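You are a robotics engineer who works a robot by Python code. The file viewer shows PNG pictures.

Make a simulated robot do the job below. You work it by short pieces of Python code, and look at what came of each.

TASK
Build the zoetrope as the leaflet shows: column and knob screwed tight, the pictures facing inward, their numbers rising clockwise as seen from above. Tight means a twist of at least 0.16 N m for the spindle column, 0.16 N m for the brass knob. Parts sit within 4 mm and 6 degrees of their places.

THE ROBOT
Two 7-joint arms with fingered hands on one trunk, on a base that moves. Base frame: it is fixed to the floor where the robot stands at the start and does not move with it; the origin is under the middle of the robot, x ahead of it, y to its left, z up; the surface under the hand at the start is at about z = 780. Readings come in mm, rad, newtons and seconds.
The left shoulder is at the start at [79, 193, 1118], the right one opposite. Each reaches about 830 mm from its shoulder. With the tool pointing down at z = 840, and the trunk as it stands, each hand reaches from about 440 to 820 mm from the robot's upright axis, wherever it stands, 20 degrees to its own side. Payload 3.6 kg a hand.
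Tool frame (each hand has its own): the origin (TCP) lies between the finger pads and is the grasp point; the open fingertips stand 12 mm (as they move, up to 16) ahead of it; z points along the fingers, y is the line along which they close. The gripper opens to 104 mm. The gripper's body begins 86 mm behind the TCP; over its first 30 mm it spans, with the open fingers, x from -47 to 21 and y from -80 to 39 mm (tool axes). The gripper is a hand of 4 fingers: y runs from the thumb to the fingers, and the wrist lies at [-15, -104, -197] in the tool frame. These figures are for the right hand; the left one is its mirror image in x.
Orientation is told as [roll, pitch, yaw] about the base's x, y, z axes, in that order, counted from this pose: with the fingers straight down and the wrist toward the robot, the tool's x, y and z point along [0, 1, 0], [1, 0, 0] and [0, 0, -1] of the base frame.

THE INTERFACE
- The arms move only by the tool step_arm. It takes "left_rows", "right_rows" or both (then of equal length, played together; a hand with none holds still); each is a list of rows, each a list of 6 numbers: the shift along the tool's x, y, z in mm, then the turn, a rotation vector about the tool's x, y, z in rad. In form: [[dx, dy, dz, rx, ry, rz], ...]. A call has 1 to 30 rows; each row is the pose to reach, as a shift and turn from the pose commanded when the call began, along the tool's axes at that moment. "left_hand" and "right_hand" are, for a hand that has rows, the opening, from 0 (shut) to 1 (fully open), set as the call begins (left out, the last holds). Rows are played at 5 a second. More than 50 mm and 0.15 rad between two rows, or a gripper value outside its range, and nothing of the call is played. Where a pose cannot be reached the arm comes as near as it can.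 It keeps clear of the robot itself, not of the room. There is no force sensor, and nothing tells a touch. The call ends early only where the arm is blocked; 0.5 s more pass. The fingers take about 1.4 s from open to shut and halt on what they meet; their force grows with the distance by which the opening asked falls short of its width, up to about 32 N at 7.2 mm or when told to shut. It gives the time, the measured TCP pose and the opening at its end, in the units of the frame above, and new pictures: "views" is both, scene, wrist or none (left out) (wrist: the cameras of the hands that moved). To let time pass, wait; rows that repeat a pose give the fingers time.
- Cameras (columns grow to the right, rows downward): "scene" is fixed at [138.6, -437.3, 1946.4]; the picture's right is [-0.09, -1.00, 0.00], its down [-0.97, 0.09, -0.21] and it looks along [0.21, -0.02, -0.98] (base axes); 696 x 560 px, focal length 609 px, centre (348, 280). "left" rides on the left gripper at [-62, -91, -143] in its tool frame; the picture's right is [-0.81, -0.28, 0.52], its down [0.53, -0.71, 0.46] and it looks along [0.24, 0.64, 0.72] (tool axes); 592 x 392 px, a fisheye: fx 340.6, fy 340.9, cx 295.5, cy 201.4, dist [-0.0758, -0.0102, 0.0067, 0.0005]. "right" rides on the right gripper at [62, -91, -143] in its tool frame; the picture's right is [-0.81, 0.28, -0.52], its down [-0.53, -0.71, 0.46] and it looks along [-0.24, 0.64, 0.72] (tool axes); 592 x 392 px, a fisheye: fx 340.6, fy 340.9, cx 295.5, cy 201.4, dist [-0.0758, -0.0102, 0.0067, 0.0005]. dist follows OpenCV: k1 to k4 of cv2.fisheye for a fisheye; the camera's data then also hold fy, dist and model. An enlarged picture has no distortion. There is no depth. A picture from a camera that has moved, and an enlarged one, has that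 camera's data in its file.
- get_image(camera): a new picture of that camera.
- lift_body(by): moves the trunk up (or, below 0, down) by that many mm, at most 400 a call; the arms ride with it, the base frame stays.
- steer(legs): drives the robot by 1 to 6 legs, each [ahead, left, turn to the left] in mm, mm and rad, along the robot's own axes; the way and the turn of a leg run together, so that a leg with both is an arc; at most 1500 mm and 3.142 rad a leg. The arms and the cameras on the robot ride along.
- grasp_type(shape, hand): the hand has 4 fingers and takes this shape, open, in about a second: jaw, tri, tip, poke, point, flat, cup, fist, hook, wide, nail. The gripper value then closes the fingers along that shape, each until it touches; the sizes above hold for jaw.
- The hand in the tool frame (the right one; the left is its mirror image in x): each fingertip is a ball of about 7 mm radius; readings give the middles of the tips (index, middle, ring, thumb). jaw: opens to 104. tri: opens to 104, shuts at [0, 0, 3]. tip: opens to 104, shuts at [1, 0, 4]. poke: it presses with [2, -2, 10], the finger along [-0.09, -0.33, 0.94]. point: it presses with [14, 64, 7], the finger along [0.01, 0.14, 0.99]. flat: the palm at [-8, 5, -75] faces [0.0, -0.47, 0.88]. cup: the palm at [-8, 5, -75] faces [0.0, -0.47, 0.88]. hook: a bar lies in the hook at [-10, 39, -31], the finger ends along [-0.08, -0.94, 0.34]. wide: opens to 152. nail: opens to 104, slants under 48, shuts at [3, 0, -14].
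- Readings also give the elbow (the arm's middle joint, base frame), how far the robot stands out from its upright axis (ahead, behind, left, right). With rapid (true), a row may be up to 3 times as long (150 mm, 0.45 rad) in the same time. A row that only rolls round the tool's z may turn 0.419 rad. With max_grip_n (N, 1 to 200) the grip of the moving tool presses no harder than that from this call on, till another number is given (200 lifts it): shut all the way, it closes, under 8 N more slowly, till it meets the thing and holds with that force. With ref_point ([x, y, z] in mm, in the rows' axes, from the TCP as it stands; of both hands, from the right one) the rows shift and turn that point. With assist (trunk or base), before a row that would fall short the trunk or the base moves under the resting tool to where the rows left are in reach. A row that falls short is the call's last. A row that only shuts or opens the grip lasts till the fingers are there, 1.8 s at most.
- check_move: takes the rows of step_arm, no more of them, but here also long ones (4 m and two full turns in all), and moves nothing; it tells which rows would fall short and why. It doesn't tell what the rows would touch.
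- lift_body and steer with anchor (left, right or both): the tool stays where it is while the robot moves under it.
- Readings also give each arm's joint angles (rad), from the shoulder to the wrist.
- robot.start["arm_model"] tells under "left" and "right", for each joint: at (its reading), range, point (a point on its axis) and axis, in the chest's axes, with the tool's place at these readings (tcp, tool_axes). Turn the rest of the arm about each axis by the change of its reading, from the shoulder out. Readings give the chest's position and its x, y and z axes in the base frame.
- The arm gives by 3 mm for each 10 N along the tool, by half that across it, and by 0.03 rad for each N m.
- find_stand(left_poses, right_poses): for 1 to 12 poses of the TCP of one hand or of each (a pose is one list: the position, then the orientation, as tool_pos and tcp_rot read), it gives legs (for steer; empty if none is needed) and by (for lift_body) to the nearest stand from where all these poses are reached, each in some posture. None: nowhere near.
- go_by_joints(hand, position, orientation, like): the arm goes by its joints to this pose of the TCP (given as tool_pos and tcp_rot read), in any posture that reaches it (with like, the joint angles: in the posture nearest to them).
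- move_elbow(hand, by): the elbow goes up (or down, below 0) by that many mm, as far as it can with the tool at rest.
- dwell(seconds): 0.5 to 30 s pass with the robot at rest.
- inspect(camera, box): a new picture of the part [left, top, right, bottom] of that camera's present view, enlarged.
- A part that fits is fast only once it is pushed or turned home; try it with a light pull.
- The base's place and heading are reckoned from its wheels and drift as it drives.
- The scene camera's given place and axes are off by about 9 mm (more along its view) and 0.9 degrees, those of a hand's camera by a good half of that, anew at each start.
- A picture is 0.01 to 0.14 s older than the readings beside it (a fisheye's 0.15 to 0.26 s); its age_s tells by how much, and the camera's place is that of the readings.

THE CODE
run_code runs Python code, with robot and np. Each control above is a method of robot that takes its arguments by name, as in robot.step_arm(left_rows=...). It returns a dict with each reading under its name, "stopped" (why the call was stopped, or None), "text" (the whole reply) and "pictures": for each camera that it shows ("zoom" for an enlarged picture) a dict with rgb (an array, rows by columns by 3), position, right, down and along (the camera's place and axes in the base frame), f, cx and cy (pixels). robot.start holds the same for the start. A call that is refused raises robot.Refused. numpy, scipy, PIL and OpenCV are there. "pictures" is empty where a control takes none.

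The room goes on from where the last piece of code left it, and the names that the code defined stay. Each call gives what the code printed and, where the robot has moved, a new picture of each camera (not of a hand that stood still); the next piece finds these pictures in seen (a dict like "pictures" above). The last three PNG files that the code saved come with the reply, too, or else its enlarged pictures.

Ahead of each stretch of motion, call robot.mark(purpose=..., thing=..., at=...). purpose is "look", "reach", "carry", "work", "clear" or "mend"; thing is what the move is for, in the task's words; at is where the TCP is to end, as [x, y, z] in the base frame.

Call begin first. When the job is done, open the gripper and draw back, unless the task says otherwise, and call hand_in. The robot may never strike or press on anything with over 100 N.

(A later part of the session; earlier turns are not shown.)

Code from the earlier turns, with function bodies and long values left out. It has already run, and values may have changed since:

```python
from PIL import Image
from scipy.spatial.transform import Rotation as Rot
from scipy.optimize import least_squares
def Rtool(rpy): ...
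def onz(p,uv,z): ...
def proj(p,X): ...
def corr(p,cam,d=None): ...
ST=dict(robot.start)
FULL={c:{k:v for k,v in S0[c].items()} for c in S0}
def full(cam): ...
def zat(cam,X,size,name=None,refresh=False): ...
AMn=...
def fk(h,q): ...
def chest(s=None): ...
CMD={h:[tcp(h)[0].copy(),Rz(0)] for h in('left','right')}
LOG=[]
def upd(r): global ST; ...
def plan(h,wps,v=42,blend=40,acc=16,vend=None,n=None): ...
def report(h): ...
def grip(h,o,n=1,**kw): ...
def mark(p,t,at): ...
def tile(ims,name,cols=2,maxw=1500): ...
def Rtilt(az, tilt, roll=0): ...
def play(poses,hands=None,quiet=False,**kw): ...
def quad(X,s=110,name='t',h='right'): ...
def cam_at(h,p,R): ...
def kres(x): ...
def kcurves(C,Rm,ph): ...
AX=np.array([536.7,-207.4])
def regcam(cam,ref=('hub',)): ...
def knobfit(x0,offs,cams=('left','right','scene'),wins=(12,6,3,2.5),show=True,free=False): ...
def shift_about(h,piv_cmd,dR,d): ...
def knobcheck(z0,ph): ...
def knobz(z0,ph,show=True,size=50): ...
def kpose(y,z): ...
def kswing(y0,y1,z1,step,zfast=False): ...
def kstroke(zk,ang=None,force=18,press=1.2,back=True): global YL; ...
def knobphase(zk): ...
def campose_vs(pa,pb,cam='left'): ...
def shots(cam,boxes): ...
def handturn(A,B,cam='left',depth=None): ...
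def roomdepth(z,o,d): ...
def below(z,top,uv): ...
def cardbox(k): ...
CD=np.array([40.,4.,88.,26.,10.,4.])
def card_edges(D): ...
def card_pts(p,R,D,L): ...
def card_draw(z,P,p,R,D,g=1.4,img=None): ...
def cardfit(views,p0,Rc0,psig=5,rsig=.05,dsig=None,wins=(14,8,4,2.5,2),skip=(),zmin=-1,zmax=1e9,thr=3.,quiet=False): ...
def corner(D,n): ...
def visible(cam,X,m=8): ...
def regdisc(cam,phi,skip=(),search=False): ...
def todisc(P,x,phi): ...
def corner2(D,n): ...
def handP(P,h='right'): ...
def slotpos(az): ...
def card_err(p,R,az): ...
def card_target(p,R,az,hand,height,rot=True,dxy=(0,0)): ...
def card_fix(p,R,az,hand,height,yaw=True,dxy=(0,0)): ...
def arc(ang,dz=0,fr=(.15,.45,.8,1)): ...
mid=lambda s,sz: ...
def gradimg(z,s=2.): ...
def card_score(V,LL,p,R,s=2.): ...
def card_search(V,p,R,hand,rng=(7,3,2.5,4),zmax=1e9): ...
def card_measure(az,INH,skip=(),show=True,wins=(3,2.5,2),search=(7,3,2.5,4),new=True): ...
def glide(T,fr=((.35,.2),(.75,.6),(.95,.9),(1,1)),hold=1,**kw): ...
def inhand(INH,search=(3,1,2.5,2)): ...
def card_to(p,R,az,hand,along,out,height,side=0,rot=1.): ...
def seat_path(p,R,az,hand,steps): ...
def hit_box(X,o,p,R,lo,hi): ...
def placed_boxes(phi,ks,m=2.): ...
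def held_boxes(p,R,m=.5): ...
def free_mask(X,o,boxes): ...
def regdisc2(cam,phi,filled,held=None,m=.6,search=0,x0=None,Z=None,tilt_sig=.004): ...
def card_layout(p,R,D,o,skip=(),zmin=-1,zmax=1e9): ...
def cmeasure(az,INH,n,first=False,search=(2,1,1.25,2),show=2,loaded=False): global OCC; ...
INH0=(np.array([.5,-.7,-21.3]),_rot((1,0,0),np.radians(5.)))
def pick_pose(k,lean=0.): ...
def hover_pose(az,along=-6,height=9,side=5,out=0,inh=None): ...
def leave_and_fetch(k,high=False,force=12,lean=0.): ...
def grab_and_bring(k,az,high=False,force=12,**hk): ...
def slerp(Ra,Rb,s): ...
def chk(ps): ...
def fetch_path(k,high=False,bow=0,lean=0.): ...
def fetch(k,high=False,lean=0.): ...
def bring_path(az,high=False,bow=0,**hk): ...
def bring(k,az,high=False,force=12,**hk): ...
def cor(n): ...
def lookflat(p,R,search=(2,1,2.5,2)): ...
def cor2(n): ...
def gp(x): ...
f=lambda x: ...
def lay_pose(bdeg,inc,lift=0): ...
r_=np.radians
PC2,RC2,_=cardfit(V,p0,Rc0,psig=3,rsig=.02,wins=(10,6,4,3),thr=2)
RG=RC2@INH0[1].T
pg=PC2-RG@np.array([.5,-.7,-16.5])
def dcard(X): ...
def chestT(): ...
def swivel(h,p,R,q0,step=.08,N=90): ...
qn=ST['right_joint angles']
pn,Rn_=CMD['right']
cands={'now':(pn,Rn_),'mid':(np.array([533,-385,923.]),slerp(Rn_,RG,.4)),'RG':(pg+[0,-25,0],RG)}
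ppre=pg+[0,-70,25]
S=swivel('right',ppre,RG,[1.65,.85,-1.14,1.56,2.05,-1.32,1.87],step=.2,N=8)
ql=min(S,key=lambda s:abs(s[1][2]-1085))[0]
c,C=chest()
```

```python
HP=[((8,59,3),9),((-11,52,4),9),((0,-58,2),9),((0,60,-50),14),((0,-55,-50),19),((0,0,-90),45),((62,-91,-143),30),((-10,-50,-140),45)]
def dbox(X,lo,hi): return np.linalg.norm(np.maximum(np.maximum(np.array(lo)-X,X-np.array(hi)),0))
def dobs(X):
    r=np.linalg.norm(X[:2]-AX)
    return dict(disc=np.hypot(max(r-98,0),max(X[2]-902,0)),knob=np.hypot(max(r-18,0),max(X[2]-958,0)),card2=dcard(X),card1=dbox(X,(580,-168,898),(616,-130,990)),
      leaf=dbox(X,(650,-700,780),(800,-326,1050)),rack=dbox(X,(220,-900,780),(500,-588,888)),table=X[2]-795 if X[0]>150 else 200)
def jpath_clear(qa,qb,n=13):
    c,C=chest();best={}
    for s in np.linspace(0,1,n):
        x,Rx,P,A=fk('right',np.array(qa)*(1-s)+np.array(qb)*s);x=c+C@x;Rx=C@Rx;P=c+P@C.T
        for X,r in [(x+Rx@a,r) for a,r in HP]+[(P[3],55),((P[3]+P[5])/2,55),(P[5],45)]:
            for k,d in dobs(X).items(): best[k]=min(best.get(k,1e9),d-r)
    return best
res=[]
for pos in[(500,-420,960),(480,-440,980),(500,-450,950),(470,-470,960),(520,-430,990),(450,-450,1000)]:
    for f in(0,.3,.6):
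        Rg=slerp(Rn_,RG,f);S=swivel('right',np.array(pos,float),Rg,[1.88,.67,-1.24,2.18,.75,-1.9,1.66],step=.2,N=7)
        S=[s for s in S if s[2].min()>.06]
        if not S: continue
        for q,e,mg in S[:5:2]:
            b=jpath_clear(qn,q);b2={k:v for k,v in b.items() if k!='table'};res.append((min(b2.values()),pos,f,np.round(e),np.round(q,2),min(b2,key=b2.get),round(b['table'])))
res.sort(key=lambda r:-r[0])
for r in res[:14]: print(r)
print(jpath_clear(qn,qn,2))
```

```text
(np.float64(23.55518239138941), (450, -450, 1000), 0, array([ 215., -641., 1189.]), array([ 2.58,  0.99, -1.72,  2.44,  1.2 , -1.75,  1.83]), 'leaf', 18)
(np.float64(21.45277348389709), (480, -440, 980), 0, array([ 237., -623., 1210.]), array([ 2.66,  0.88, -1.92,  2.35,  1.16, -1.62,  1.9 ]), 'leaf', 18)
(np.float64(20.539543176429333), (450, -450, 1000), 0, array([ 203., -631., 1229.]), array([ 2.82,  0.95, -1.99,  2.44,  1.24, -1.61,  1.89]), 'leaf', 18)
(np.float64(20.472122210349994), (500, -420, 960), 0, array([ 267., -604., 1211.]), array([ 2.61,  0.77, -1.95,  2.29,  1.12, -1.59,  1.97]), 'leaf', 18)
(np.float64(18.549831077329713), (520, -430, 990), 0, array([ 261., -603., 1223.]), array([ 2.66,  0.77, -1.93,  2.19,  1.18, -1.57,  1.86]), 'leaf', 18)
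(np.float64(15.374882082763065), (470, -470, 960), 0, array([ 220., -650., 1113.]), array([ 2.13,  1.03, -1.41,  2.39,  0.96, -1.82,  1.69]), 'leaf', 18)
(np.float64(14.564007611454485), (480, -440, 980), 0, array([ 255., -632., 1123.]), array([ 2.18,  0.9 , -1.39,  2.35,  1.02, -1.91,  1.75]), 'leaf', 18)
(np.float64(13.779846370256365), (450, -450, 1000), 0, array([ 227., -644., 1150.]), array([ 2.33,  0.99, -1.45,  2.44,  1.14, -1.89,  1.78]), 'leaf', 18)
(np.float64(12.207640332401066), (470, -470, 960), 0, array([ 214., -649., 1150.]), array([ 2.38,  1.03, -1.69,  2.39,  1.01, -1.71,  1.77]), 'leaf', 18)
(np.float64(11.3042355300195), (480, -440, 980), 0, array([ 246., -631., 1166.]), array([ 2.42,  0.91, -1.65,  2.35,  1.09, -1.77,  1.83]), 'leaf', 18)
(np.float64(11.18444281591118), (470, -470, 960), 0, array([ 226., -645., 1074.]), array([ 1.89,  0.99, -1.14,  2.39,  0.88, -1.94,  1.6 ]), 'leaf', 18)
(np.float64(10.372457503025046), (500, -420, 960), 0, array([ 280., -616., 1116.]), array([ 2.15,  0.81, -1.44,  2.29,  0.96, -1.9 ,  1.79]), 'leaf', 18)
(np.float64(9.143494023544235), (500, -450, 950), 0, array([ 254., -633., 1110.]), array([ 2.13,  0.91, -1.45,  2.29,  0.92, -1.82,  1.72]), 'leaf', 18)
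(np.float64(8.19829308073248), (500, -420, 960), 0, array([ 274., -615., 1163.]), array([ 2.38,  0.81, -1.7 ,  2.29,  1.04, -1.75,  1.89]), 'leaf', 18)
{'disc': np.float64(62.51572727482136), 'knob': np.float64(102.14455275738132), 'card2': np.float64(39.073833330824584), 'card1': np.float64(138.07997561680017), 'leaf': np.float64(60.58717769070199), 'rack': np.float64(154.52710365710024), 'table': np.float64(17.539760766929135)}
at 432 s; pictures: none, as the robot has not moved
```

```python
psA=plan('right',[(pg+[0,-45,8],RG),(pg+[0,-25,0],RG)],v=44,acc=14,blend=[12],vend=5);print(chk(psA))
for pos,yaw,tl in [((540,-400,990),-20,25),((520,-380,1000),0,25),((520,-400,980),20,15),((560,-370,1000),-40,22),((500,-420,960),40,0),((500,-420,960),70,0)]:
    Rg=Rtilt(r_(yaw),r_(tl));S=swivel('right',np.array(pos,float),Rg,qn,step=.25,N=10)
    print(pos,yaw,tl,chk(plan('right',[(np.array(pos,float),Rg)])))
    for q,e,mg in S[7::2]: print('    ',np.round(e),np.round(q,2),'min margin',mg.min().round(2),mg.argmin()+1)
```

```text
right hand would fall short: row 3, 4, 5, 6, 7, 8, 9, 10, 11, 12, 13, 14, 15, 16 (row 3: joint 2, 6 at its end (1 is at the shoulder); short by 3.0 mm and 0.14 rad; another posture of the arm reaches the last pose; with assist the robot looks for a place from which the rows are in reach)
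(540, -400, 990) -20 25 every row is in reach
     [ 268. -196.  903.] [ 0.99 -0.7   0.03  2.41 -0.61 -1.56 -0.46] min margin -0.3 2
     [ 273. -279.  861.] [ 1.01 -0.38 -0.12  2.41 -0.49 -1.74 -0.18] min margin 0.02 2
     [ 276. -369.  851.] [ 1.07 -0.09 -0.25  2.41 -0.32 -1.87  0.13] min margin 0.1 4
     [ 278. -453.  868.] [ 1.16  0.19 -0.4   2.41 -0.13 -1.94  0.45] min margin 0.07 6
     [ 277. -524.  909.] [ 1.29  0.43 -0.57  2.41  0.07 -1.94  0.76] min margin 0.06 6
     [ 275. -577.  965.] [ 1.48  0.63 -0.8   2.41  0.26 -1.9   1.05] min margin 0.1 4
     [ 273. -609. 1027.] [ 1.73  0.78 -1.07  2.41  0.4  -1.82  1.3 ] min margin 0.1 4
(520, -380, 1000) 0 25 every row is in reach
     [ 295. -208.  919.] [ 1.13 -0.7   0.23  2.49 -0.29 -1.88 -0.75] min margin -0.29 2
     [ 290. -281.  874.] [ 1.08 -0.41  0.08  2.49 -0.11 -1.94 -0.43] min margin -0.01 2
     [ 280. -365.  853.] [ 1.08 -0.12 -0.05  2.49  0.08 -1.94 -0.1 ] min margin 0.02 4
     [ 268. -451.  861.] [ 1.11  0.17 -0.18  2.49  0.27 -1.89  0.23] min margin 0.02 4
     [ 253. -532.  896.] [ 1.19  0.46 -0.34  2.49  0.43 -1.78  0.54] min margin 0.02 4
     [ 238. -595.  953.] [ 1.34  0.72 -0.56  2.49  0.54 -1.64  0.81] min margin 0.02 4
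     [ 226. -632. 1016.] [ 1.58  0.91 -0.84  2.49  0.6  -1.49  1.04] min margin 0.02 4
(520, -400, 980) 20 15 right hand would fall short: row 6, 7, 8, 9, 10 (row 6: joint 2, 6 at its end (1 is at the shoulder); short by 6.0 mm and 0.087 rad; another posture of the arm reaches the last pose; with assist the robot looks for a place from which the rows are in reach)
     [ 343. -266.  938.] [ 1.37 -0.55  0.52  2.28 -0.1  -2.22 -0.97] min margin -0.21 6
     [ 329. -318.  901.] [ 1.27 -0.34  0.35  2.28  0.17 -2.21 -0.67] min margin -0.21 6
     [ 308. -382.  877.] [ 1.2  -0.11  0.2   2.28  0.44 -2.14 -0.37] min margin -0.13 6
     [ 281. -456.  872.] [ 1.17  0.15  0.05  2.28  0.68 -1.98 -0.1 ] min margin 0.02 6
     [ 250. -532.  895.] [ 1.18  0.44 -0.11  2.28  0.86 -1.77  0.14] min margin 0.24 4
     [ 220. -598.  943.] [ 1.26  0.73 -0.32  2.28  1.   -1.52  0.32] min margin 0.24 4
     [ 198. -639. 1003.] [ 1.43  0.96 -0.59  2.28  1.08 -1.28  0.47] min margin 0.24 4
(560, -370, 1000) -40 22 every row is in reach
     [ 265. -177.  918.] [ 0.99 -0.76 -0.2   2.16 -1.12 -1.48  0.  ] min margin -0.35 2
     [ 291. -256.  885.] [ 1.09 -0.46 -0.33  2.16 -0.96 -1.77  0.17] min margin -0.06 2
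     [ 314. -337.  882.] [ 1.21 -0.2  -0.47  2.16 -0.75 -2.    0.38] min margin 0.0 6
     [ 331. -408.  904.] [ 1.35  0.03 -0.62  2.16 -0.5  -2.17  0.63] min margin -0.16 6
     [ 343. -463.  940.] [ 1.49  0.2  -0.78  2.16 -0.22 -2.25  0.92] min margin -0.25 6
     [ 349. -504.  986.] [ 1.66  0.34 -0.96  2.16  0.08 -2.27  1.21] min margin -0.26 6
     [ 351. -533. 1040.] [ 1.86  0.44 -1.16  2.16  0.35 -2.22  1.49] min margin -0.21 6
(500, -420, 960) 40 0 right hand would fall short: row 5, 6, 7, 8, 9, 10, 11, 12, 13 (row 5: joint 2, 6 at its end (1 is at the shoulder); short by 5.0 mm and 0.14 rad; another posture of the arm reaches the last pose; with assist the robot looks for a place from which the rows are in reach)
     [ 361. -315.  945.] [ 1.46 -0.39  0.51  2.05 -0.11 -2.48 -1.2 ] min margin -0.47 6
     [ 348. -355.  919.] [ 1.38 -0.24  0.37  2.05  0.22 -2.47 -0.9 ] min margin -0.46 6
     [ 330. -404.  902.] [ 1.32 -0.06  0.23  2.05  0.55 -2.39 -0.62] min margin -0.39 6
     [ 306. -464.  898.] [ 1.29  0.16  0.08  2.05  0.84 -2.24 -0.37] min margin -0.23 6
     [ 276. -531.  914.] [ 1.29  0.42 -0.1   2.05  1.09 -2.01 -0.18] min margin -0.01 6
     [ 245. -591.  954.] [ 1.36  0.68 -0.32  2.05  1.28 -1.74 -0.07] min margin 0.26 6
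     [ 220. -632. 1008.] [ 1.51  0.9  -0.6   2.05  1.43 -1.49 -0.01] min margin 0.46 4
(500, -420, 960) 70 0 right hand would fall short: row 5, 6, 7, 8, 9, 10, 11, 12, 13, 14, 15, 16, 17 (row 5: joint 2, 6 at its end (1 is at the shoulder); short by 3.0 mm and 0.07 rad; another posture of the arm reaches the last pose; with assist the robot looks for a place from which the rows are in reach)
     [ 371. -348.  954.] [ 1.51 -0.29  0.51  1.81  0.15 -2.64 -1.42] min margin -0.64 6
     [ 359. -381.  935.] [ 1.45 -0.17  0.38  1.81  0.5  -2.6  -1.13] min margin -0.59 6
     [ 342. -425.  922.] [ 1.4  -0.    0.22  1.81  0.85 -2.48 -0.88] min margin -0.47 6
     [ 317. -483.  920.] [ 1.37  0.21  0.04  1.81  1.15 -2.28 -0.7 ] min margin -0.28 6
     [ 288. -545.  940.] [ 1.39  0.46 -0.18  1.81  1.39 -2.03 -0.6 ] min margin -0.02 6
     [ 261. -596.  980.] [ 1.49  0.7  -0.45  1.81  1.59 -1.76 -0.58] min margin 0.25 6
     [ 241. -629. 1030.] [ 1.66  0.88 -0.76  1.81  1.76 -1.53 -0.6 ] min margin 0.48 6
at 432 s; pictures: scene
```

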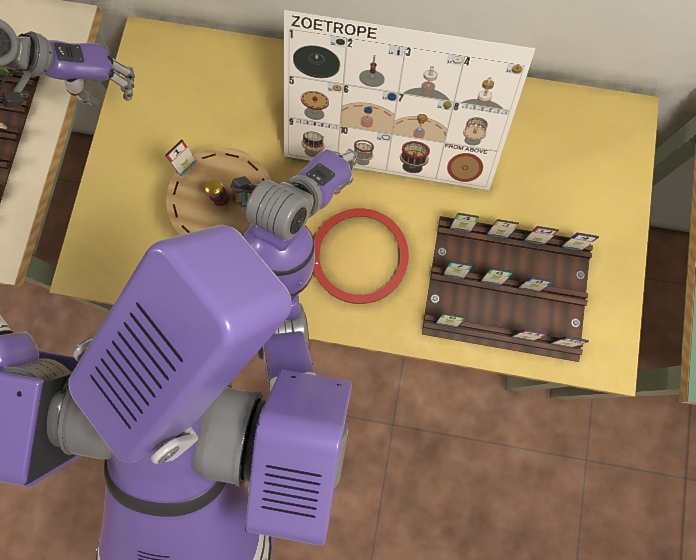

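```python
Ps=corr(full('scene'),'scene')
LB=[onz(Ps,uv,781) for uv in((285,157),(491,191))];LT=[onz(Ps,uv,1045) for uv in((286,11),(534,47))];print(LB,LT)
LPT=np.array([(LB[0]*(1-u)+LB[1]*u)*(1-v)+(LT[0]*(1-u)+LT[1]*u)*v for u in np.linspace(0,1,30) for v in np.linspace(0,1,25)])
_d0=dobs
def dobs(X):
    d=_d0(X);d['leaf']=np.linalg.norm(LPT-X,axis=1).min();return d
res=[]
for pos in[(500,-420,960),(480,-440,980),(500,-450,950),(520,-430,990),(520,-440,970),(500,-440,1000)]:
    for f in(0,.15,.3,.45):
        Rg=slerp(Rn_,RG,f);S=swivel('right',np.array(pos,float),Rg,[1.88,.67,-1.24,2.18,.75,-1.9,1.66],step=.2,N=7)
        S=[s for s in S if s[2].min()>.1 and s[1][2]<1170]
        for q,e,mg in S[::2]:
            b=jpath_clear(qn,q);b2={k:v for k,v in b.items() if k!='table'};res.append((round(min(b2.values())),pos,f,np.round(e),np.round(q,2),{k:round(v) for k,v in b.items()}))
res.sort(key=lambda r:-r[0])
for r in res[:12]: print(r)
```

```text
[array([ 659.39, -316.96,  781.  ]), array([ 557.79, -728.45,  781.  ])] [array([ 803.84, -355.25, 1045.  ]), array([ 707.52, -758.95, 1045.  ])]
(39, (500, -420, 960), 0, array([ 280., -616., 1116.]), array([ 2.15,  0.81, -1.44,  2.29,  0.96, -1.9 ,  1.79]), {'disc': 63, 'knob': 71, 'card2': 39, 'card1': 115, 'leaf': 109, 'rack': 83, 'table': 18})
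(39, (500, -420, 960), 0, array([ 274., -615., 1163.]), array([ 2.38,  0.81, -1.7 ,  2.29,  1.04, -1.75,  1.89]), {'disc': 63, 'knob': 56, 'card2': 39, 'card1': 93, 'leaf': 109, 'rack': 103, 'table': 18})
(39, (500, -420, 960), 0.15, array([ 272., -621., 1085.]), array([ 1.98,  0.83, -1.19,  2.17,  1.11, -1.9 ,  1.77]), {'disc': 63, 'knob': 79, 'card2': 39, 'card1': 131, 'leaf': 109, 'rack': 63, 'table': 18})
(39, (500, -420, 960), 0.15, array([ 264., -627., 1130.]), array([ 2.21,  0.87, -1.45,  2.17,  1.2 , -1.75,  1.84]), {'disc': 63, 'knob': 66, 'card2': 39, 'card1': 108, 'leaf': 109, 'rack': 82, 'table': 18})
(39, (500, -420, 960), 0.3, array([ 261., -627., 1077.]), array([ 1.93,  0.86, -1.09,  2.05,  1.29, -1.85,  1.79]), {'disc': 61, 'knob': 81, 'card2': 39, 'card1': 136, 'leaf': 105, 'rack': 55, 'table': 18})
(39, (500, -420, 960), 0.3, array([ 252., -634., 1118.]), array([ 2.15,  0.91, -1.36,  2.05,  1.38, -1.69,  1.83]), {'disc': 63, 'knob': 67, 'card2': 39, 'card1': 113, 'leaf': 108, 'rack': 73, 'table': 18})
(39, (500, -420, 960), 0.3, array([ 244., -634., 1158.]), array([ 2.38,  0.92, -1.64,  2.05,  1.46, -1.54,  1.85]), {'disc': 63, 'knob': 52, 'card2': 39, 'card1': 89, 'leaf': 109, 'rack': 94, 'table': 18})
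(39, (500, -420, 960), 0.45, array([ 246., -637., 1087.]), array([ 1.97,  0.93, -1.14,  1.93,  1.51, -1.71,  1.82]), {'disc': 59, 'knob': 74, 'card2': 39, 'card1': 131, 'leaf': 93, 'rack': 54, 'table': 18})
(39, (500, -420, 960), 0.45, array([ 237., -642., 1124.]), array([ 2.19,  0.97, -1.43,  1.93,  1.6 , -1.57,  1.82]), {'disc': 61, 'knob': 59, 'card2': 39, 'card1': 107, 'leaf': 99, 'rack': 72, 'table': 18})
(39, (500, -420, 960), 0.45, array([ 231., -640., 1161.]), array([ 2.42,  0.97, -1.71,  1.93,  1.68, -1.43,  1.81]), {'disc': 55, 'knob': 43, 'card2': 39, 'card1': 83, 'leaf': 102, 'rack': 93, 'table': 18})
(39, (480, -440, 980), 0, array([ 250., -633., 1145.]), array([ 2.3 ,  0.91, -1.52,  2.35,  1.06, -1.84,  1.79]), {'disc': 63, 'knob': 89, 'card2': 39, 'card1': 125, 'leaf': 109, 'rack': 87, 'table': 18})
(39, (480, -440, 980), 0.15, array([ 244., -639., 1115.]), array([ 2.12,  0.94, -1.27,  2.23,  1.22, -1.85,  1.76]), {'disc': 63, 'knob': 94, 'card2': 39, 'card1': 138, 'leaf': 109, 'rack': 69, 'table': 18})
at 432 s; pictures: none, as the robot has not moved
```

```python
from scipy.spatial.transform import Rotation as Rot
Rg=slerp(Rn_,RG,.35);pgo=np.array([503,-425,962.])
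S=swivel('right',pgo,Rg,[2.12,.9,-1.33,2.03,1.4,-1.69,1.82],step=.2,N=6);ql=min(S,key=lambda s:abs(s[1][2]-1110))[0];print(ql,jpath_clear(qn,ql))
Rref=Rtool([0,0,0]);rpy=Rot.from_matrix(Rg@Rref.T).as_euler('xyz');assert np.allclose(Rtool(rpy),Rg,atol=1e-6)
mark('mend','card 2',pg)
r=upd(robot.go_by_joints(hand='right',position=[float(x) for x in pgo],orientation=[float(x) for x in rpy],like=[float(x) for x in ql]))
CMD['right']=[pgo.copy(),Rg.copy()];report('right');print(r['text'][:300]);print(ST['right_elbow'],ST['right_joint angles'])
```

```text
[ 2.12  0.93 -1.32  1.99  1.44 -1.68  1.8 ] {'disc': np.float64(62.51572727482136), 'knob': np.float64(70.64035162339117), 'card2': np.float64(39.073833330824584), 'card1': np.float64(118.97380263524062), 'leaf': np.float64(103.68906395449574), 'rack': np.float64(69.108747536379), 'table': np.float64(17.539760766929135)}
right t 435.4 pos [ 502.1 -425.5  962.1] rpy [ 10.4  25.8 -52. ] meas-cmd [-0.9 -0.5  0.1] mrad [ 2.3  3.3 -3.5] w 98.6
clock: 435.4
left_tool_pos: [721.9, -21.8, 950.3]
left_tcp_rot: [0.002, 0.004, -1.31]
left_width: 44.0
left_shape: tri
left_fingertips: [[-9.3, 28.3, 2.4], [7.4, 28.9, 4.2], [24.7, -6.7, -54.7], [-0.6, -30.3, 3.3]]
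left_joint angles: [2.356, 0.932, -1.815, 1.208, 2.217, -1.134, -0.93]
left_elbow: [4
[246.5, -637.0, 1118.8] [2.14, 0.932, -1.342, 1.993, 1.449, -1.672, 1.805]
at 435 s; pictures: scene, right
```

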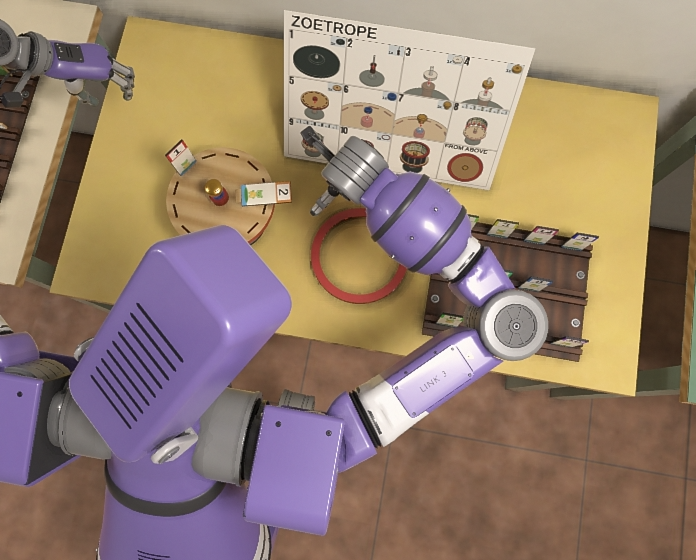

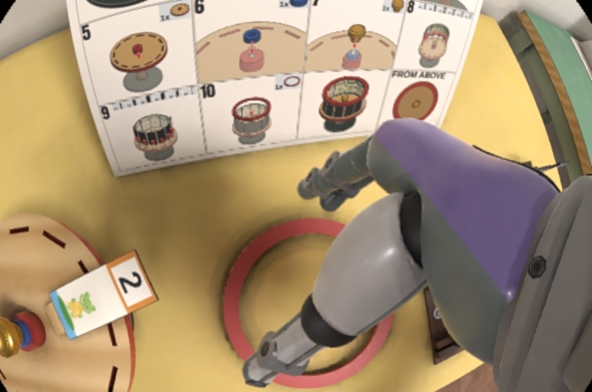

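```python
PC2[2]=900.2;pg=PC2-RG@np.array([.5,-.7,-16.5])
T=pg+[0,-2,-1]
ps=plan('right',[(T+[0,-50,6],RG),(T+[0,-25,0],RG),(T,RG)],v=44,acc=13,blend=[20,10],vend=4);ps+=[ps[-1]];print(len(ps));assert chk(ps).startswith('every')
mark('reach','card 2',T);play({'right':ps},{'right':.28});print(ST['right_elbow'],ST['right_fingertips'])
a,b,c=quad(PC2+[0,25,0],130)
hand=handP(corr(FULL['right'],'right'));z=zat('right',PC2+RC2@[0,0,50],120);V=[(z,corr(z,'right'))]
p,R=card_search(V,PC2,RC2,hand,(2,1,2.5,2));p,R,_=cardfit(V,p,R,psig=1.5,rsig=.02,wins=(3,2.5,2),thr=2)
print('card',p,'in hand',hand[1].T@(p-hand[0]),np.degrees(Rot.from_matrix(hand[1].T@R).as_rotvec()),cardfit.q,'hand-cmd',hand[0]-CMD['right'][0])
Image.fromarray(card_draw(z,V[0][1],p,R,CD)).save('u.png')
```

```text
14
right t 438.4 pos [ 536.4 -323.   897. ] rpy [  1.   85.1 -88.3] meas-cmd [-0.69 -0.82 -0.09] mrad [ 0.7  2.7 -1.5] w 31.1
[254.0, -617.6, 1021.7] [[9.8, 22.8, 2.8], [-9.4, 22.4, 2.7], [-25.2, -6.8, -54.8], [-0.5, -23.3, 3.5]]
card [ 536.06 -332.81  900.19] in hand [-0.24 -1.85 -7.54] [ 1.98 -1.29  1.32] (np.int64(94), 113, 169) hand-cmd [-0.91 -3.26  0.66]
at 438 s; pictures: scene, right, t.png, u.png
```

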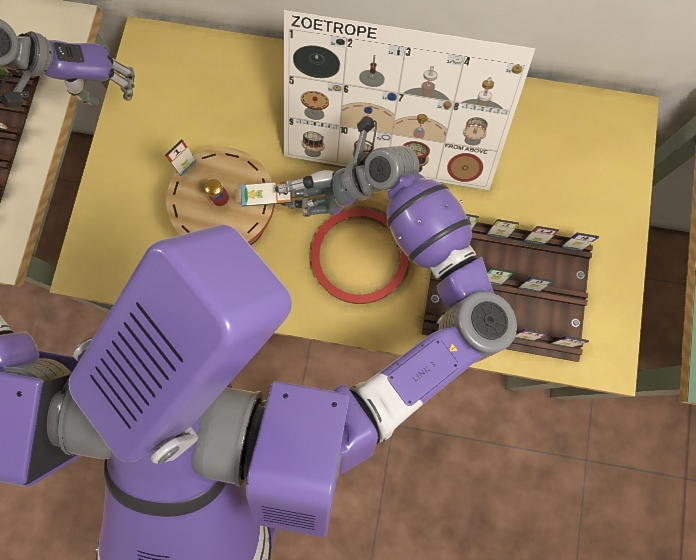

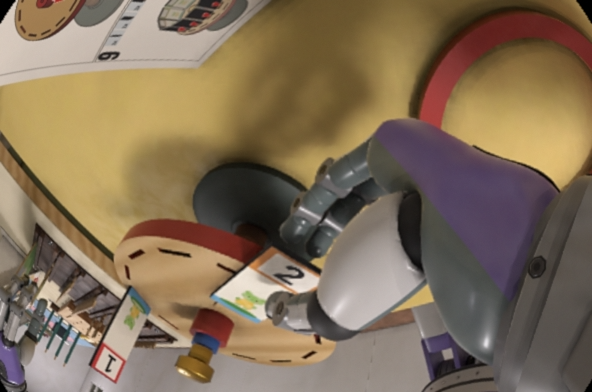

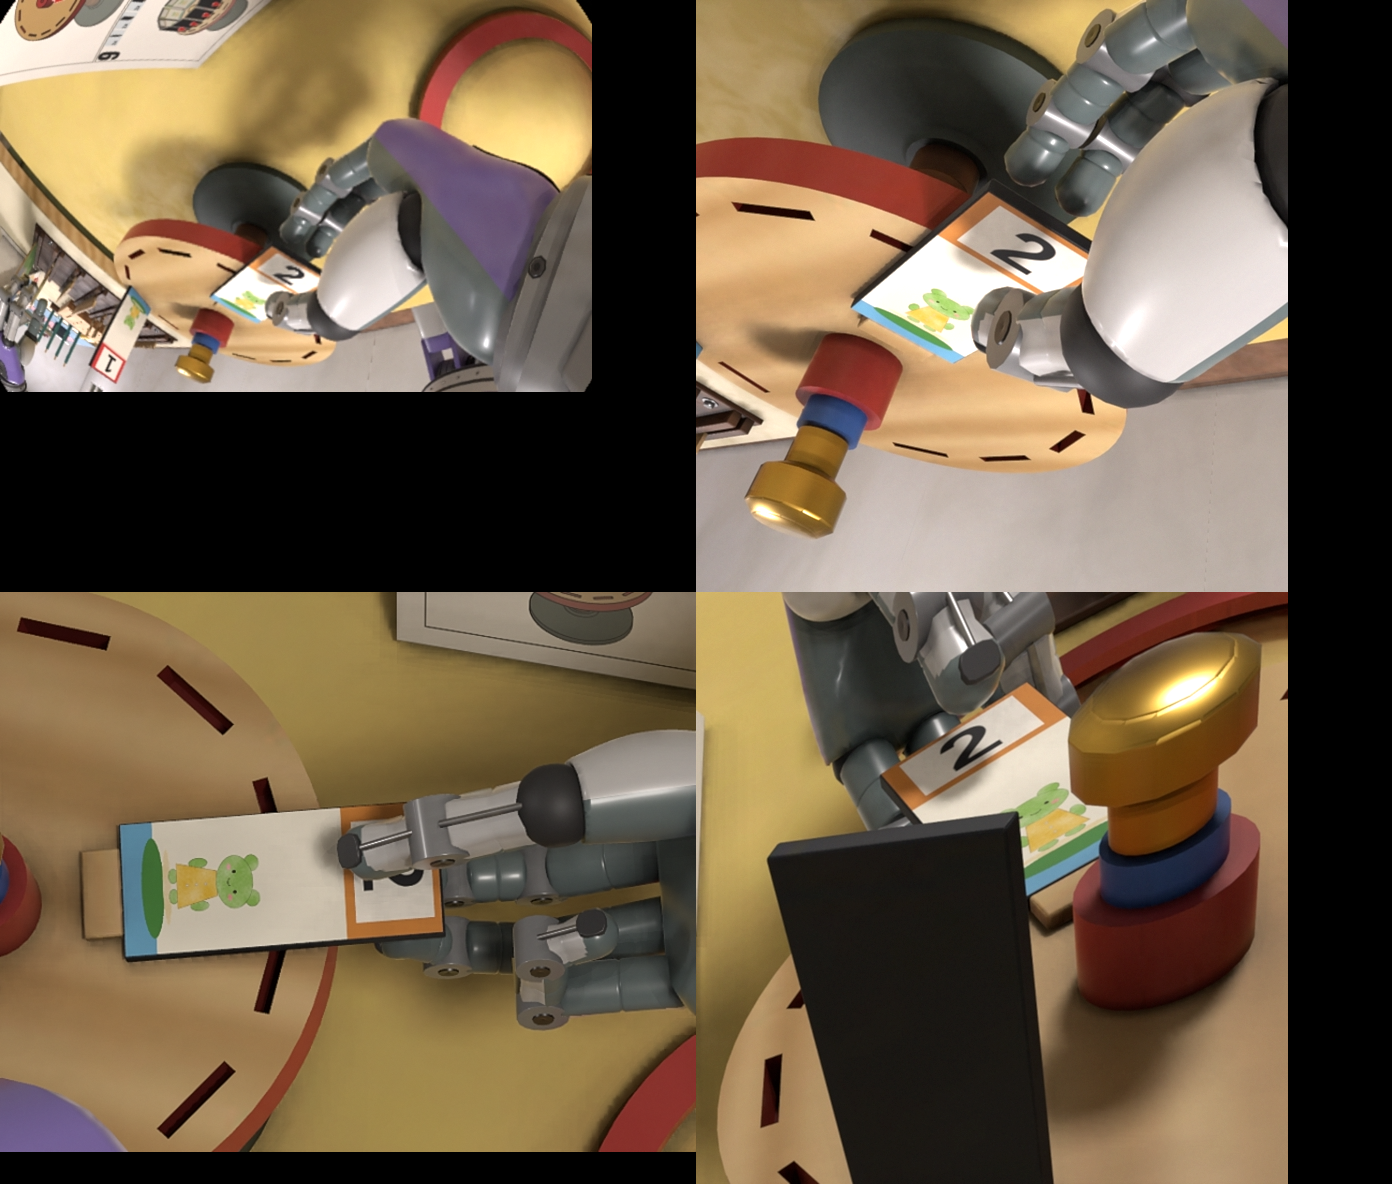

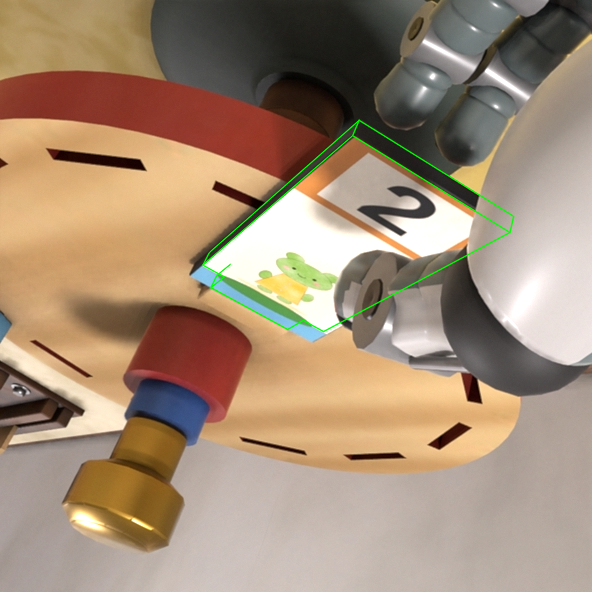

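```python
p,R,_=cardfit(V,PC2,RC2,psig=3,rsig=.01,wins=(12,8,5,3,2.5),thr=2,zmax=89.5)
print('card',p,'in hand',hand[1].T@(p-hand[0]),np.degrees(Rot.from_matrix(hand[1].T@R).as_rotvec()),cardfit.q)
tile([card_draw(z,V[0][1],p,R,CD),card_draw(z,V[0][1],PC2,RC2,CD)],'u',2)
for t in ST['right_fingertips']: X=hand[0]+hand[1]@t;print(X,np.linalg.norm(X[:2]-AX))
```

```text
card [ 535.57 -336.29  899.02] in hand [ -0.8   -0.41 -10.91] [ 6.58  1.18 -0.24] (np.int64(79), 90, 129)
[ 546.22 -324.27  874.92] 117.25686106857154
[ 527.02 -324.7   875.11] 117.69683768638558
[ 511.88 -379.99  908.6 ] 174.36921951775145
[ 535.33 -320.12  920.7 ] 112.72675666937178
at 438 s; pictures: u.png
```

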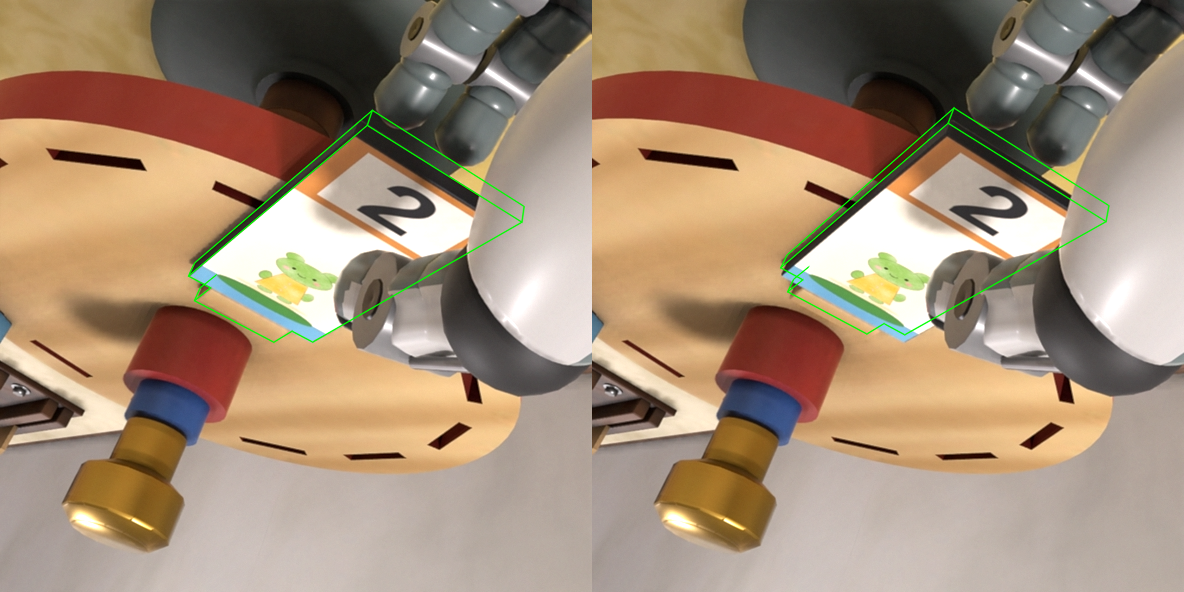

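```python
P=V[0][1]
def f(x):
    Rr=Rot.from_rotvec(x[3:]).as_matrix()@RC2;pp=PC2+x[:3]
    pts=pp+np.array([[19.72,-2,0],[19.72,-2,89.4],[-19.72,-2,89.4],[-19.72,-2,0]])@Rr.T;uv=proj(P,pts)
    d=uv[3]-uv[0];n=np.array([-d[1],d[0]])/np.linalg.norm(d)
    return np.r_[(uv[:3]-[[356,138.5],[191,274],[313,341]]).ravel(),(np.array([472,209])-uv[0])@n,x[:3]/4,x[3:]/.012]
s=least_squares(f,np.zeros(6));print(s.x,s.fun.round(1))
p,R=PC2+s.x[:3],Rot.from_rotvec(s.x[3:]).as_matrix()@RC2
p,R,_=cardfit(V,p,R,psig=1.5,rsig=.01,wins=(3,2.5),thr=2,zmax=89.5)
print('card',p,'in hand',hand[1].T@(p-hand[0]),np.degrees(Rot.from_matrix(hand[1].T@R).as_rotvec()),cardfit.q)
Image.fromarray(card_draw(z,V[0][1],p,R,CD)).save('u.png')
```

```text
[-2.2   2.81  0.86 -0.01  0.   -0.  ] [ 0.3 -0.6 -0.2  0.6  0.3 -0.4 -0.5 -0.5  0.7  0.2 -0.7  0.  -0.1]
card [ 536.32 -334.2   901.29] in hand [ 0.01 -2.83 -9.01] [4.5  0.31 0.51] (np.int64(89), 98, 129)
at 438 s; pictures: u.png
```

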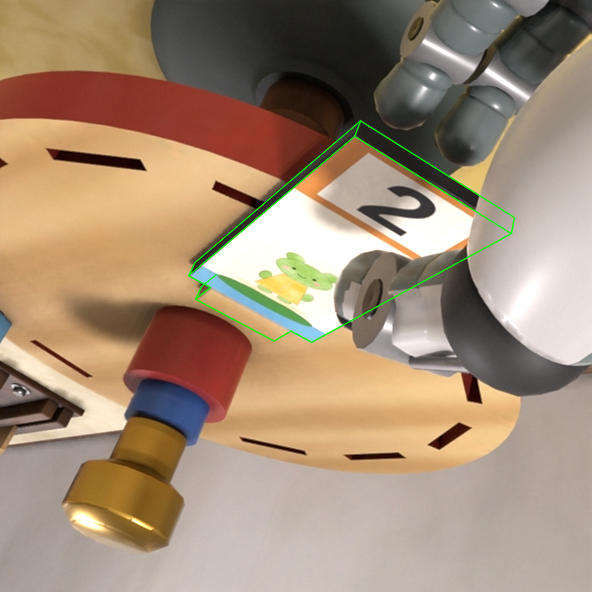

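```python
pc,Rc_=CMD['right'];T=(pc+[.3,6.8,1.2],Rc_)
glide(T,fr=((.5,.5),(.9,.9),(1,1)),hold=0,quiet=True)
grip('right',0,n=1,max_grip_n=18,quiet=True);print(ST['right_fingertips'])
p0=CMD['right'][0]
mark('carry','card 2',p0+[0,-4,22])
play({'right':[(p0+d,Rc_) for d in([0,0,0],[0,0,1],[0,0,4],[0,-1,9],[0,-2.5,16],[0,-4,22])]});print(ST['right_fingertips'])
I0=(np.array([0,-1.2,-15.5]),INH0[1]);OCC=[]
full('right');hand=handP(corr(FULL['right'],'right'));p=hand[0]+hand[1]@I0[0];R=hand[1]@I0[1]
a,b,c=quad(p+R@[0,0,45],130)
INH=inhand(I0,search=(7,2,2.5,4))
z=zat('right',p+R@[0,0,50],120);Image.fromarray(card_draw(z,corr(z,'right'),hand[0]+hand[1]@INH[0],hand[1]@INH[1],CD)).save('u.png')
```

```text
[[7.0, 3.1, 3.7], [-7.4, 4.7, 4.0], [-24.7, -6.4, -60.7], [-0.9, -9.3, 2.0]]
right t 443.3 pos [ 537.6 -318.9  921.1] rpy [  1.4  85.1 -88.1] meas-cmd [0.21 0.48 0.81] mrad [ 0.7  2.2 -4.4] w 0.1
[[10.0, 2.9, 4.0], [-7.7, 6.5, 2.8], [-24.9, -4.0, -65.1], [-0.9, -9.3, 2.0]]
in hand [ -1.86  -1.98 -18.46] [ 1.75  0.41 -2.76] tab [-1.21 -5.06 81.89] (np.int64(56), 76, 338) [[10.0, 2.9, 4.0], [-7.7, 6.5, 2.8]] [-0.9, -9.3, 2.0]
at 443 s; pictures: scene, right, t.png, u.png
```

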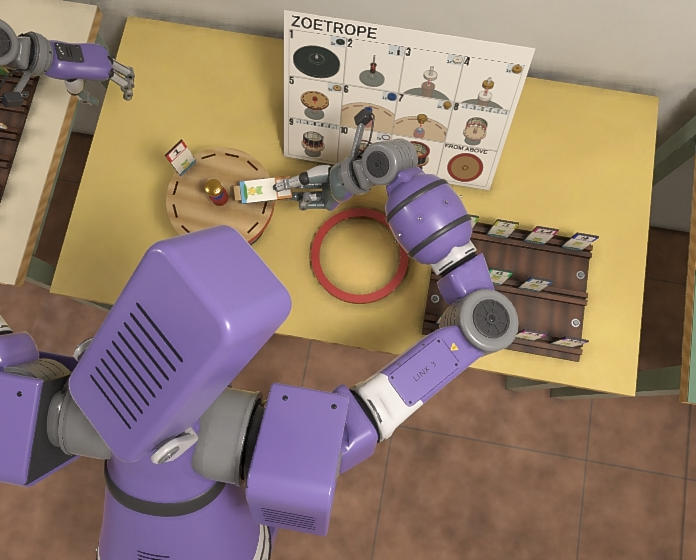

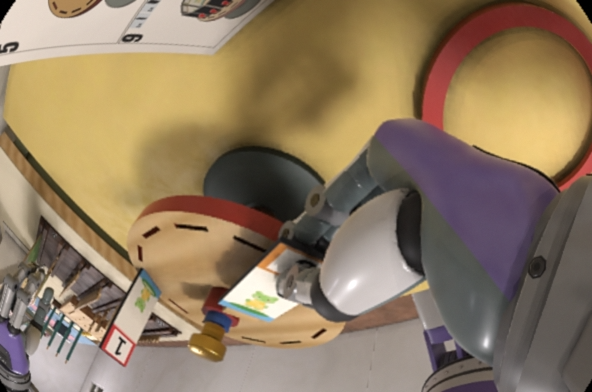

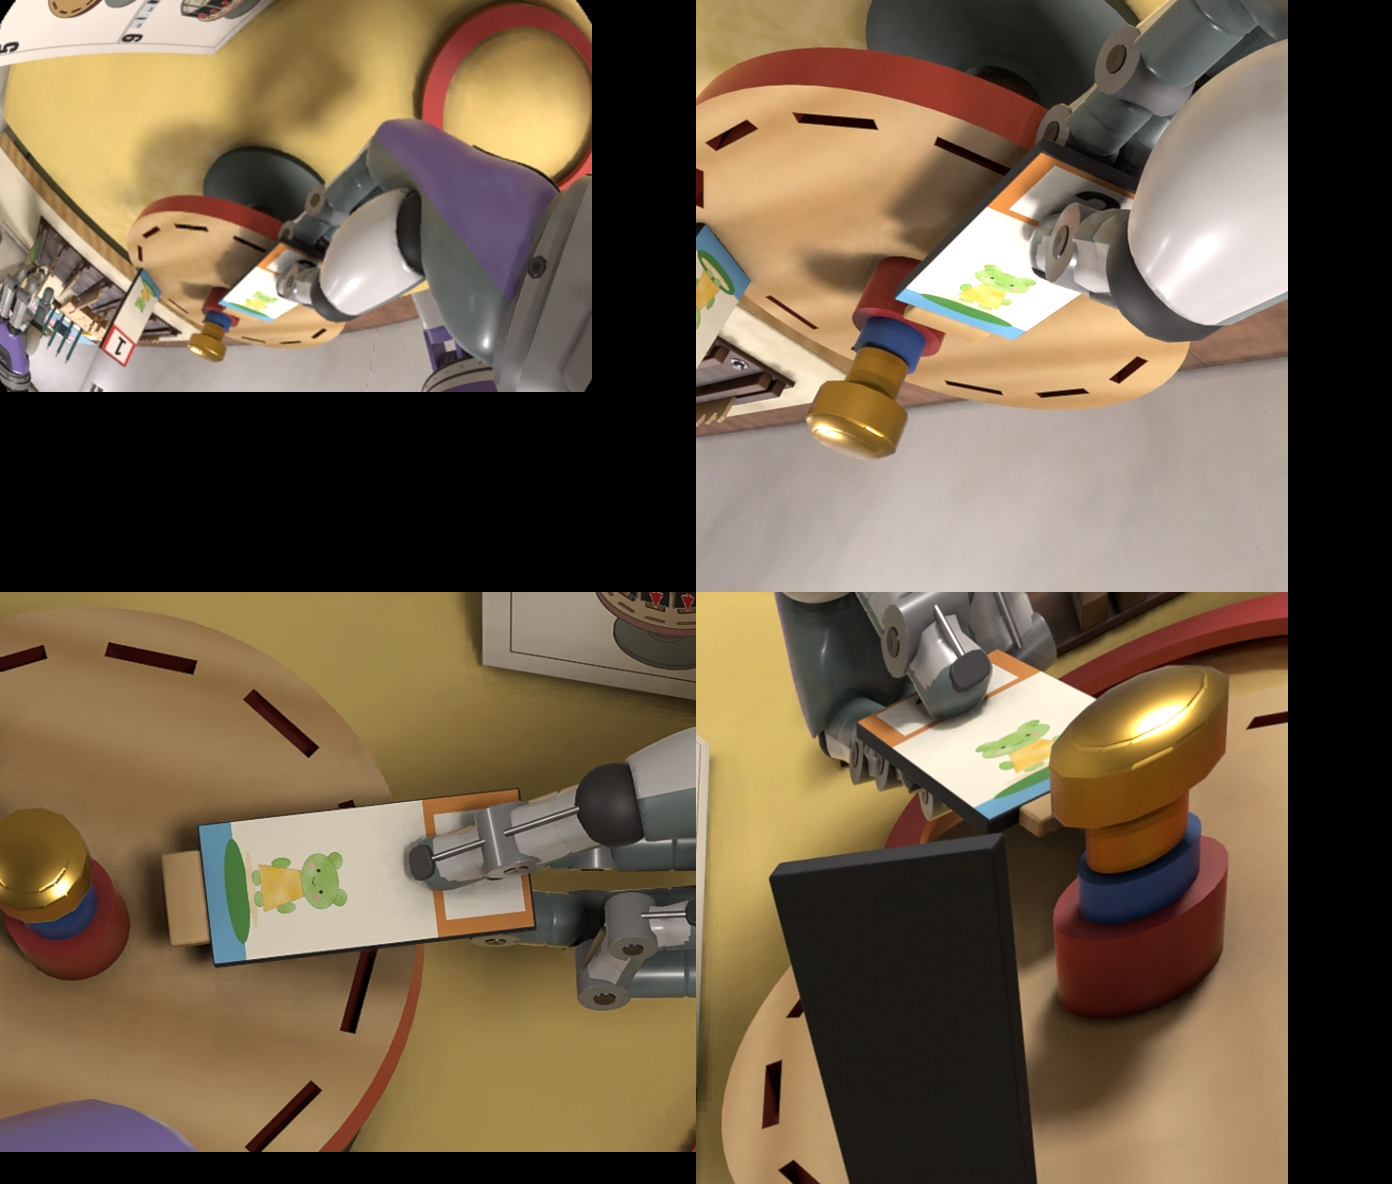

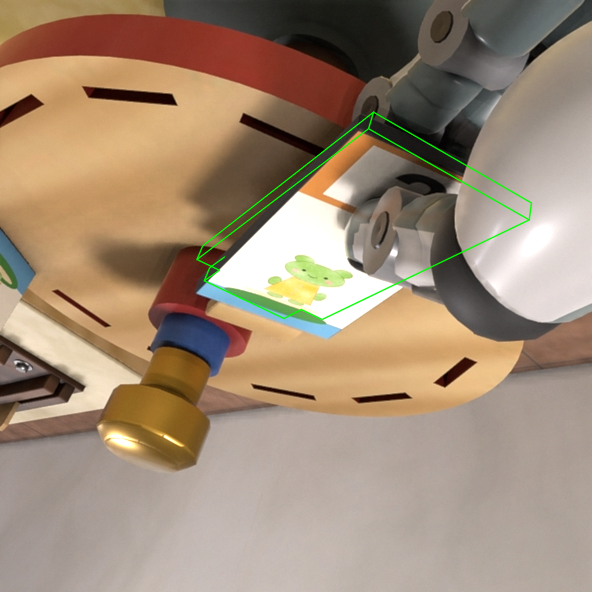

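```python
P=corr(z,'right')
def pnp(P,hand,I,pts,uv,lines=(),ps=3,rs=.2):
    def pose(x): return hand[0]+hand[1]@(I[0]+x[:3]),hand[1]@Rot.from_rotvec(x[3:]).as_matrix()@I[1]
    def f(x):
        p,R=pose(x);r=list((proj(P,p+np.array(pts)@R.T)-uv).ravel())
        for a,b,u in lines:
            U=proj(P,p+np.array([a,b])@R.T);d=U[1]-U[0];r.append((np.array(u)-U[0])@np.array([-d[1],d[0]])/np.linalg.norm(d))
        return np.r_[r,x[:3]/ps,x[3:]/rs]
    s=least_squares(f,np.zeros(6));print(s.fun.round(1));return pose(s.x)
p,R=pnp(P,hand,I0,[[19.72,-2,0],[19.72,-2,89.4],[-19.72,-2,89.4]],[[361,131],[196,293],[332,339]],[([-19.72,-2,0],[-19.72,-2,89.4],(401,288))])
zs=zat('scene',p+R@[0,0,45],170);zl=zat('left',p+R@[0,0,45],120)
p,R,_=cardfit([(z,P)],p,R,psig=1,rsig=.03,wins=(3,2.5),thr=2)
INH=(hand[1].T@(p-hand[0]),hand[1].T@R);print(INH[0],np.degrees(Rot.from_matrix(INH[1]).as_rotvec()),cardfit.q)
tile([card_draw(z,P,p,R,CD),card_draw(zs,corr(zs,'scene'),p,R,CD),card_draw(zl,corr(zl,'left'),p,R,CD)],'u',2)
```

```text
[-0.3 -0.4  1.   0.7 -1.5 -1.3  1.3 -0.2  0.1 -1.   0.1 -0.2 -0.7]
[ -0.06  -1.1  -17.98] [ 6.44 -2.38 -7.96] (np.int64(115), 128, 169)
at 443 s; pictures: u.png
```

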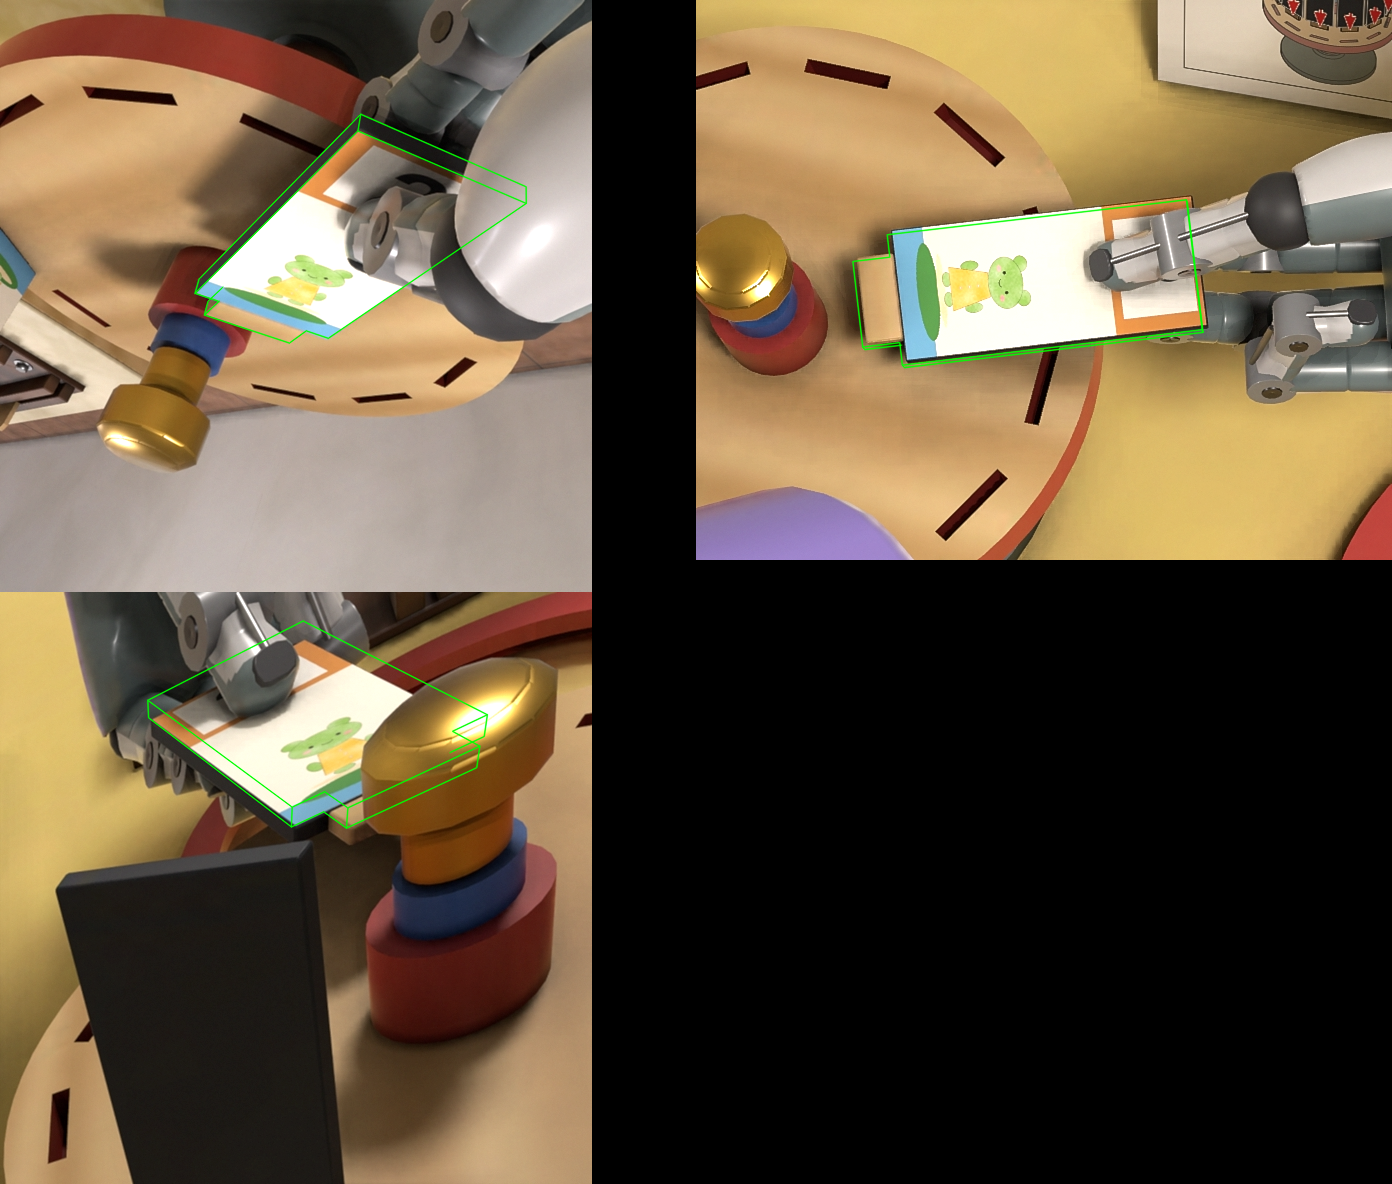

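```python
for i in range(2):
    upd(robot.dwell(seconds=.6));print(ST['right_fingertips'])
hand=handP(corr(full('right'),'right'));p=hand[0]+hand[1]@INH[0];R=hand[1]@INH[1]
z=zat('right',p+R@[0,0,50],120);P=corr(z,'right');p,R,_=cardfit([(z,P)],p,R,psig=1,rsig=.03,wins=(5,3,2.5),thr=2)
INH=(hand[1].T@(p-hand[0]),hand[1].T@R);print(INH[0],np.degrees(Rot.from_matrix(INH[1]).as_rotvec()),cardfit.q)
Image.fromarray(card_draw(z,P,p,R,CD)).save('u.png')
```

```text
[[7.7, 4.2, 4.3], [-9.7, 4.6, 2.7], [-24.9, -4.0, -65.1], [-0.9, -9.3, 2.0]]
[[7.7, 4.2, 4.3], [-7.9, 4.6, 2.9], [-24.9, -4.0, -65.1], [0.5, -8.7, 1.6]]
[  0.1   -1.02 -17.76] [ 6.2  -3.19 -4.28] (np.int64(122), 136, 169)
at 445 s; pictures: scene, u.png
```

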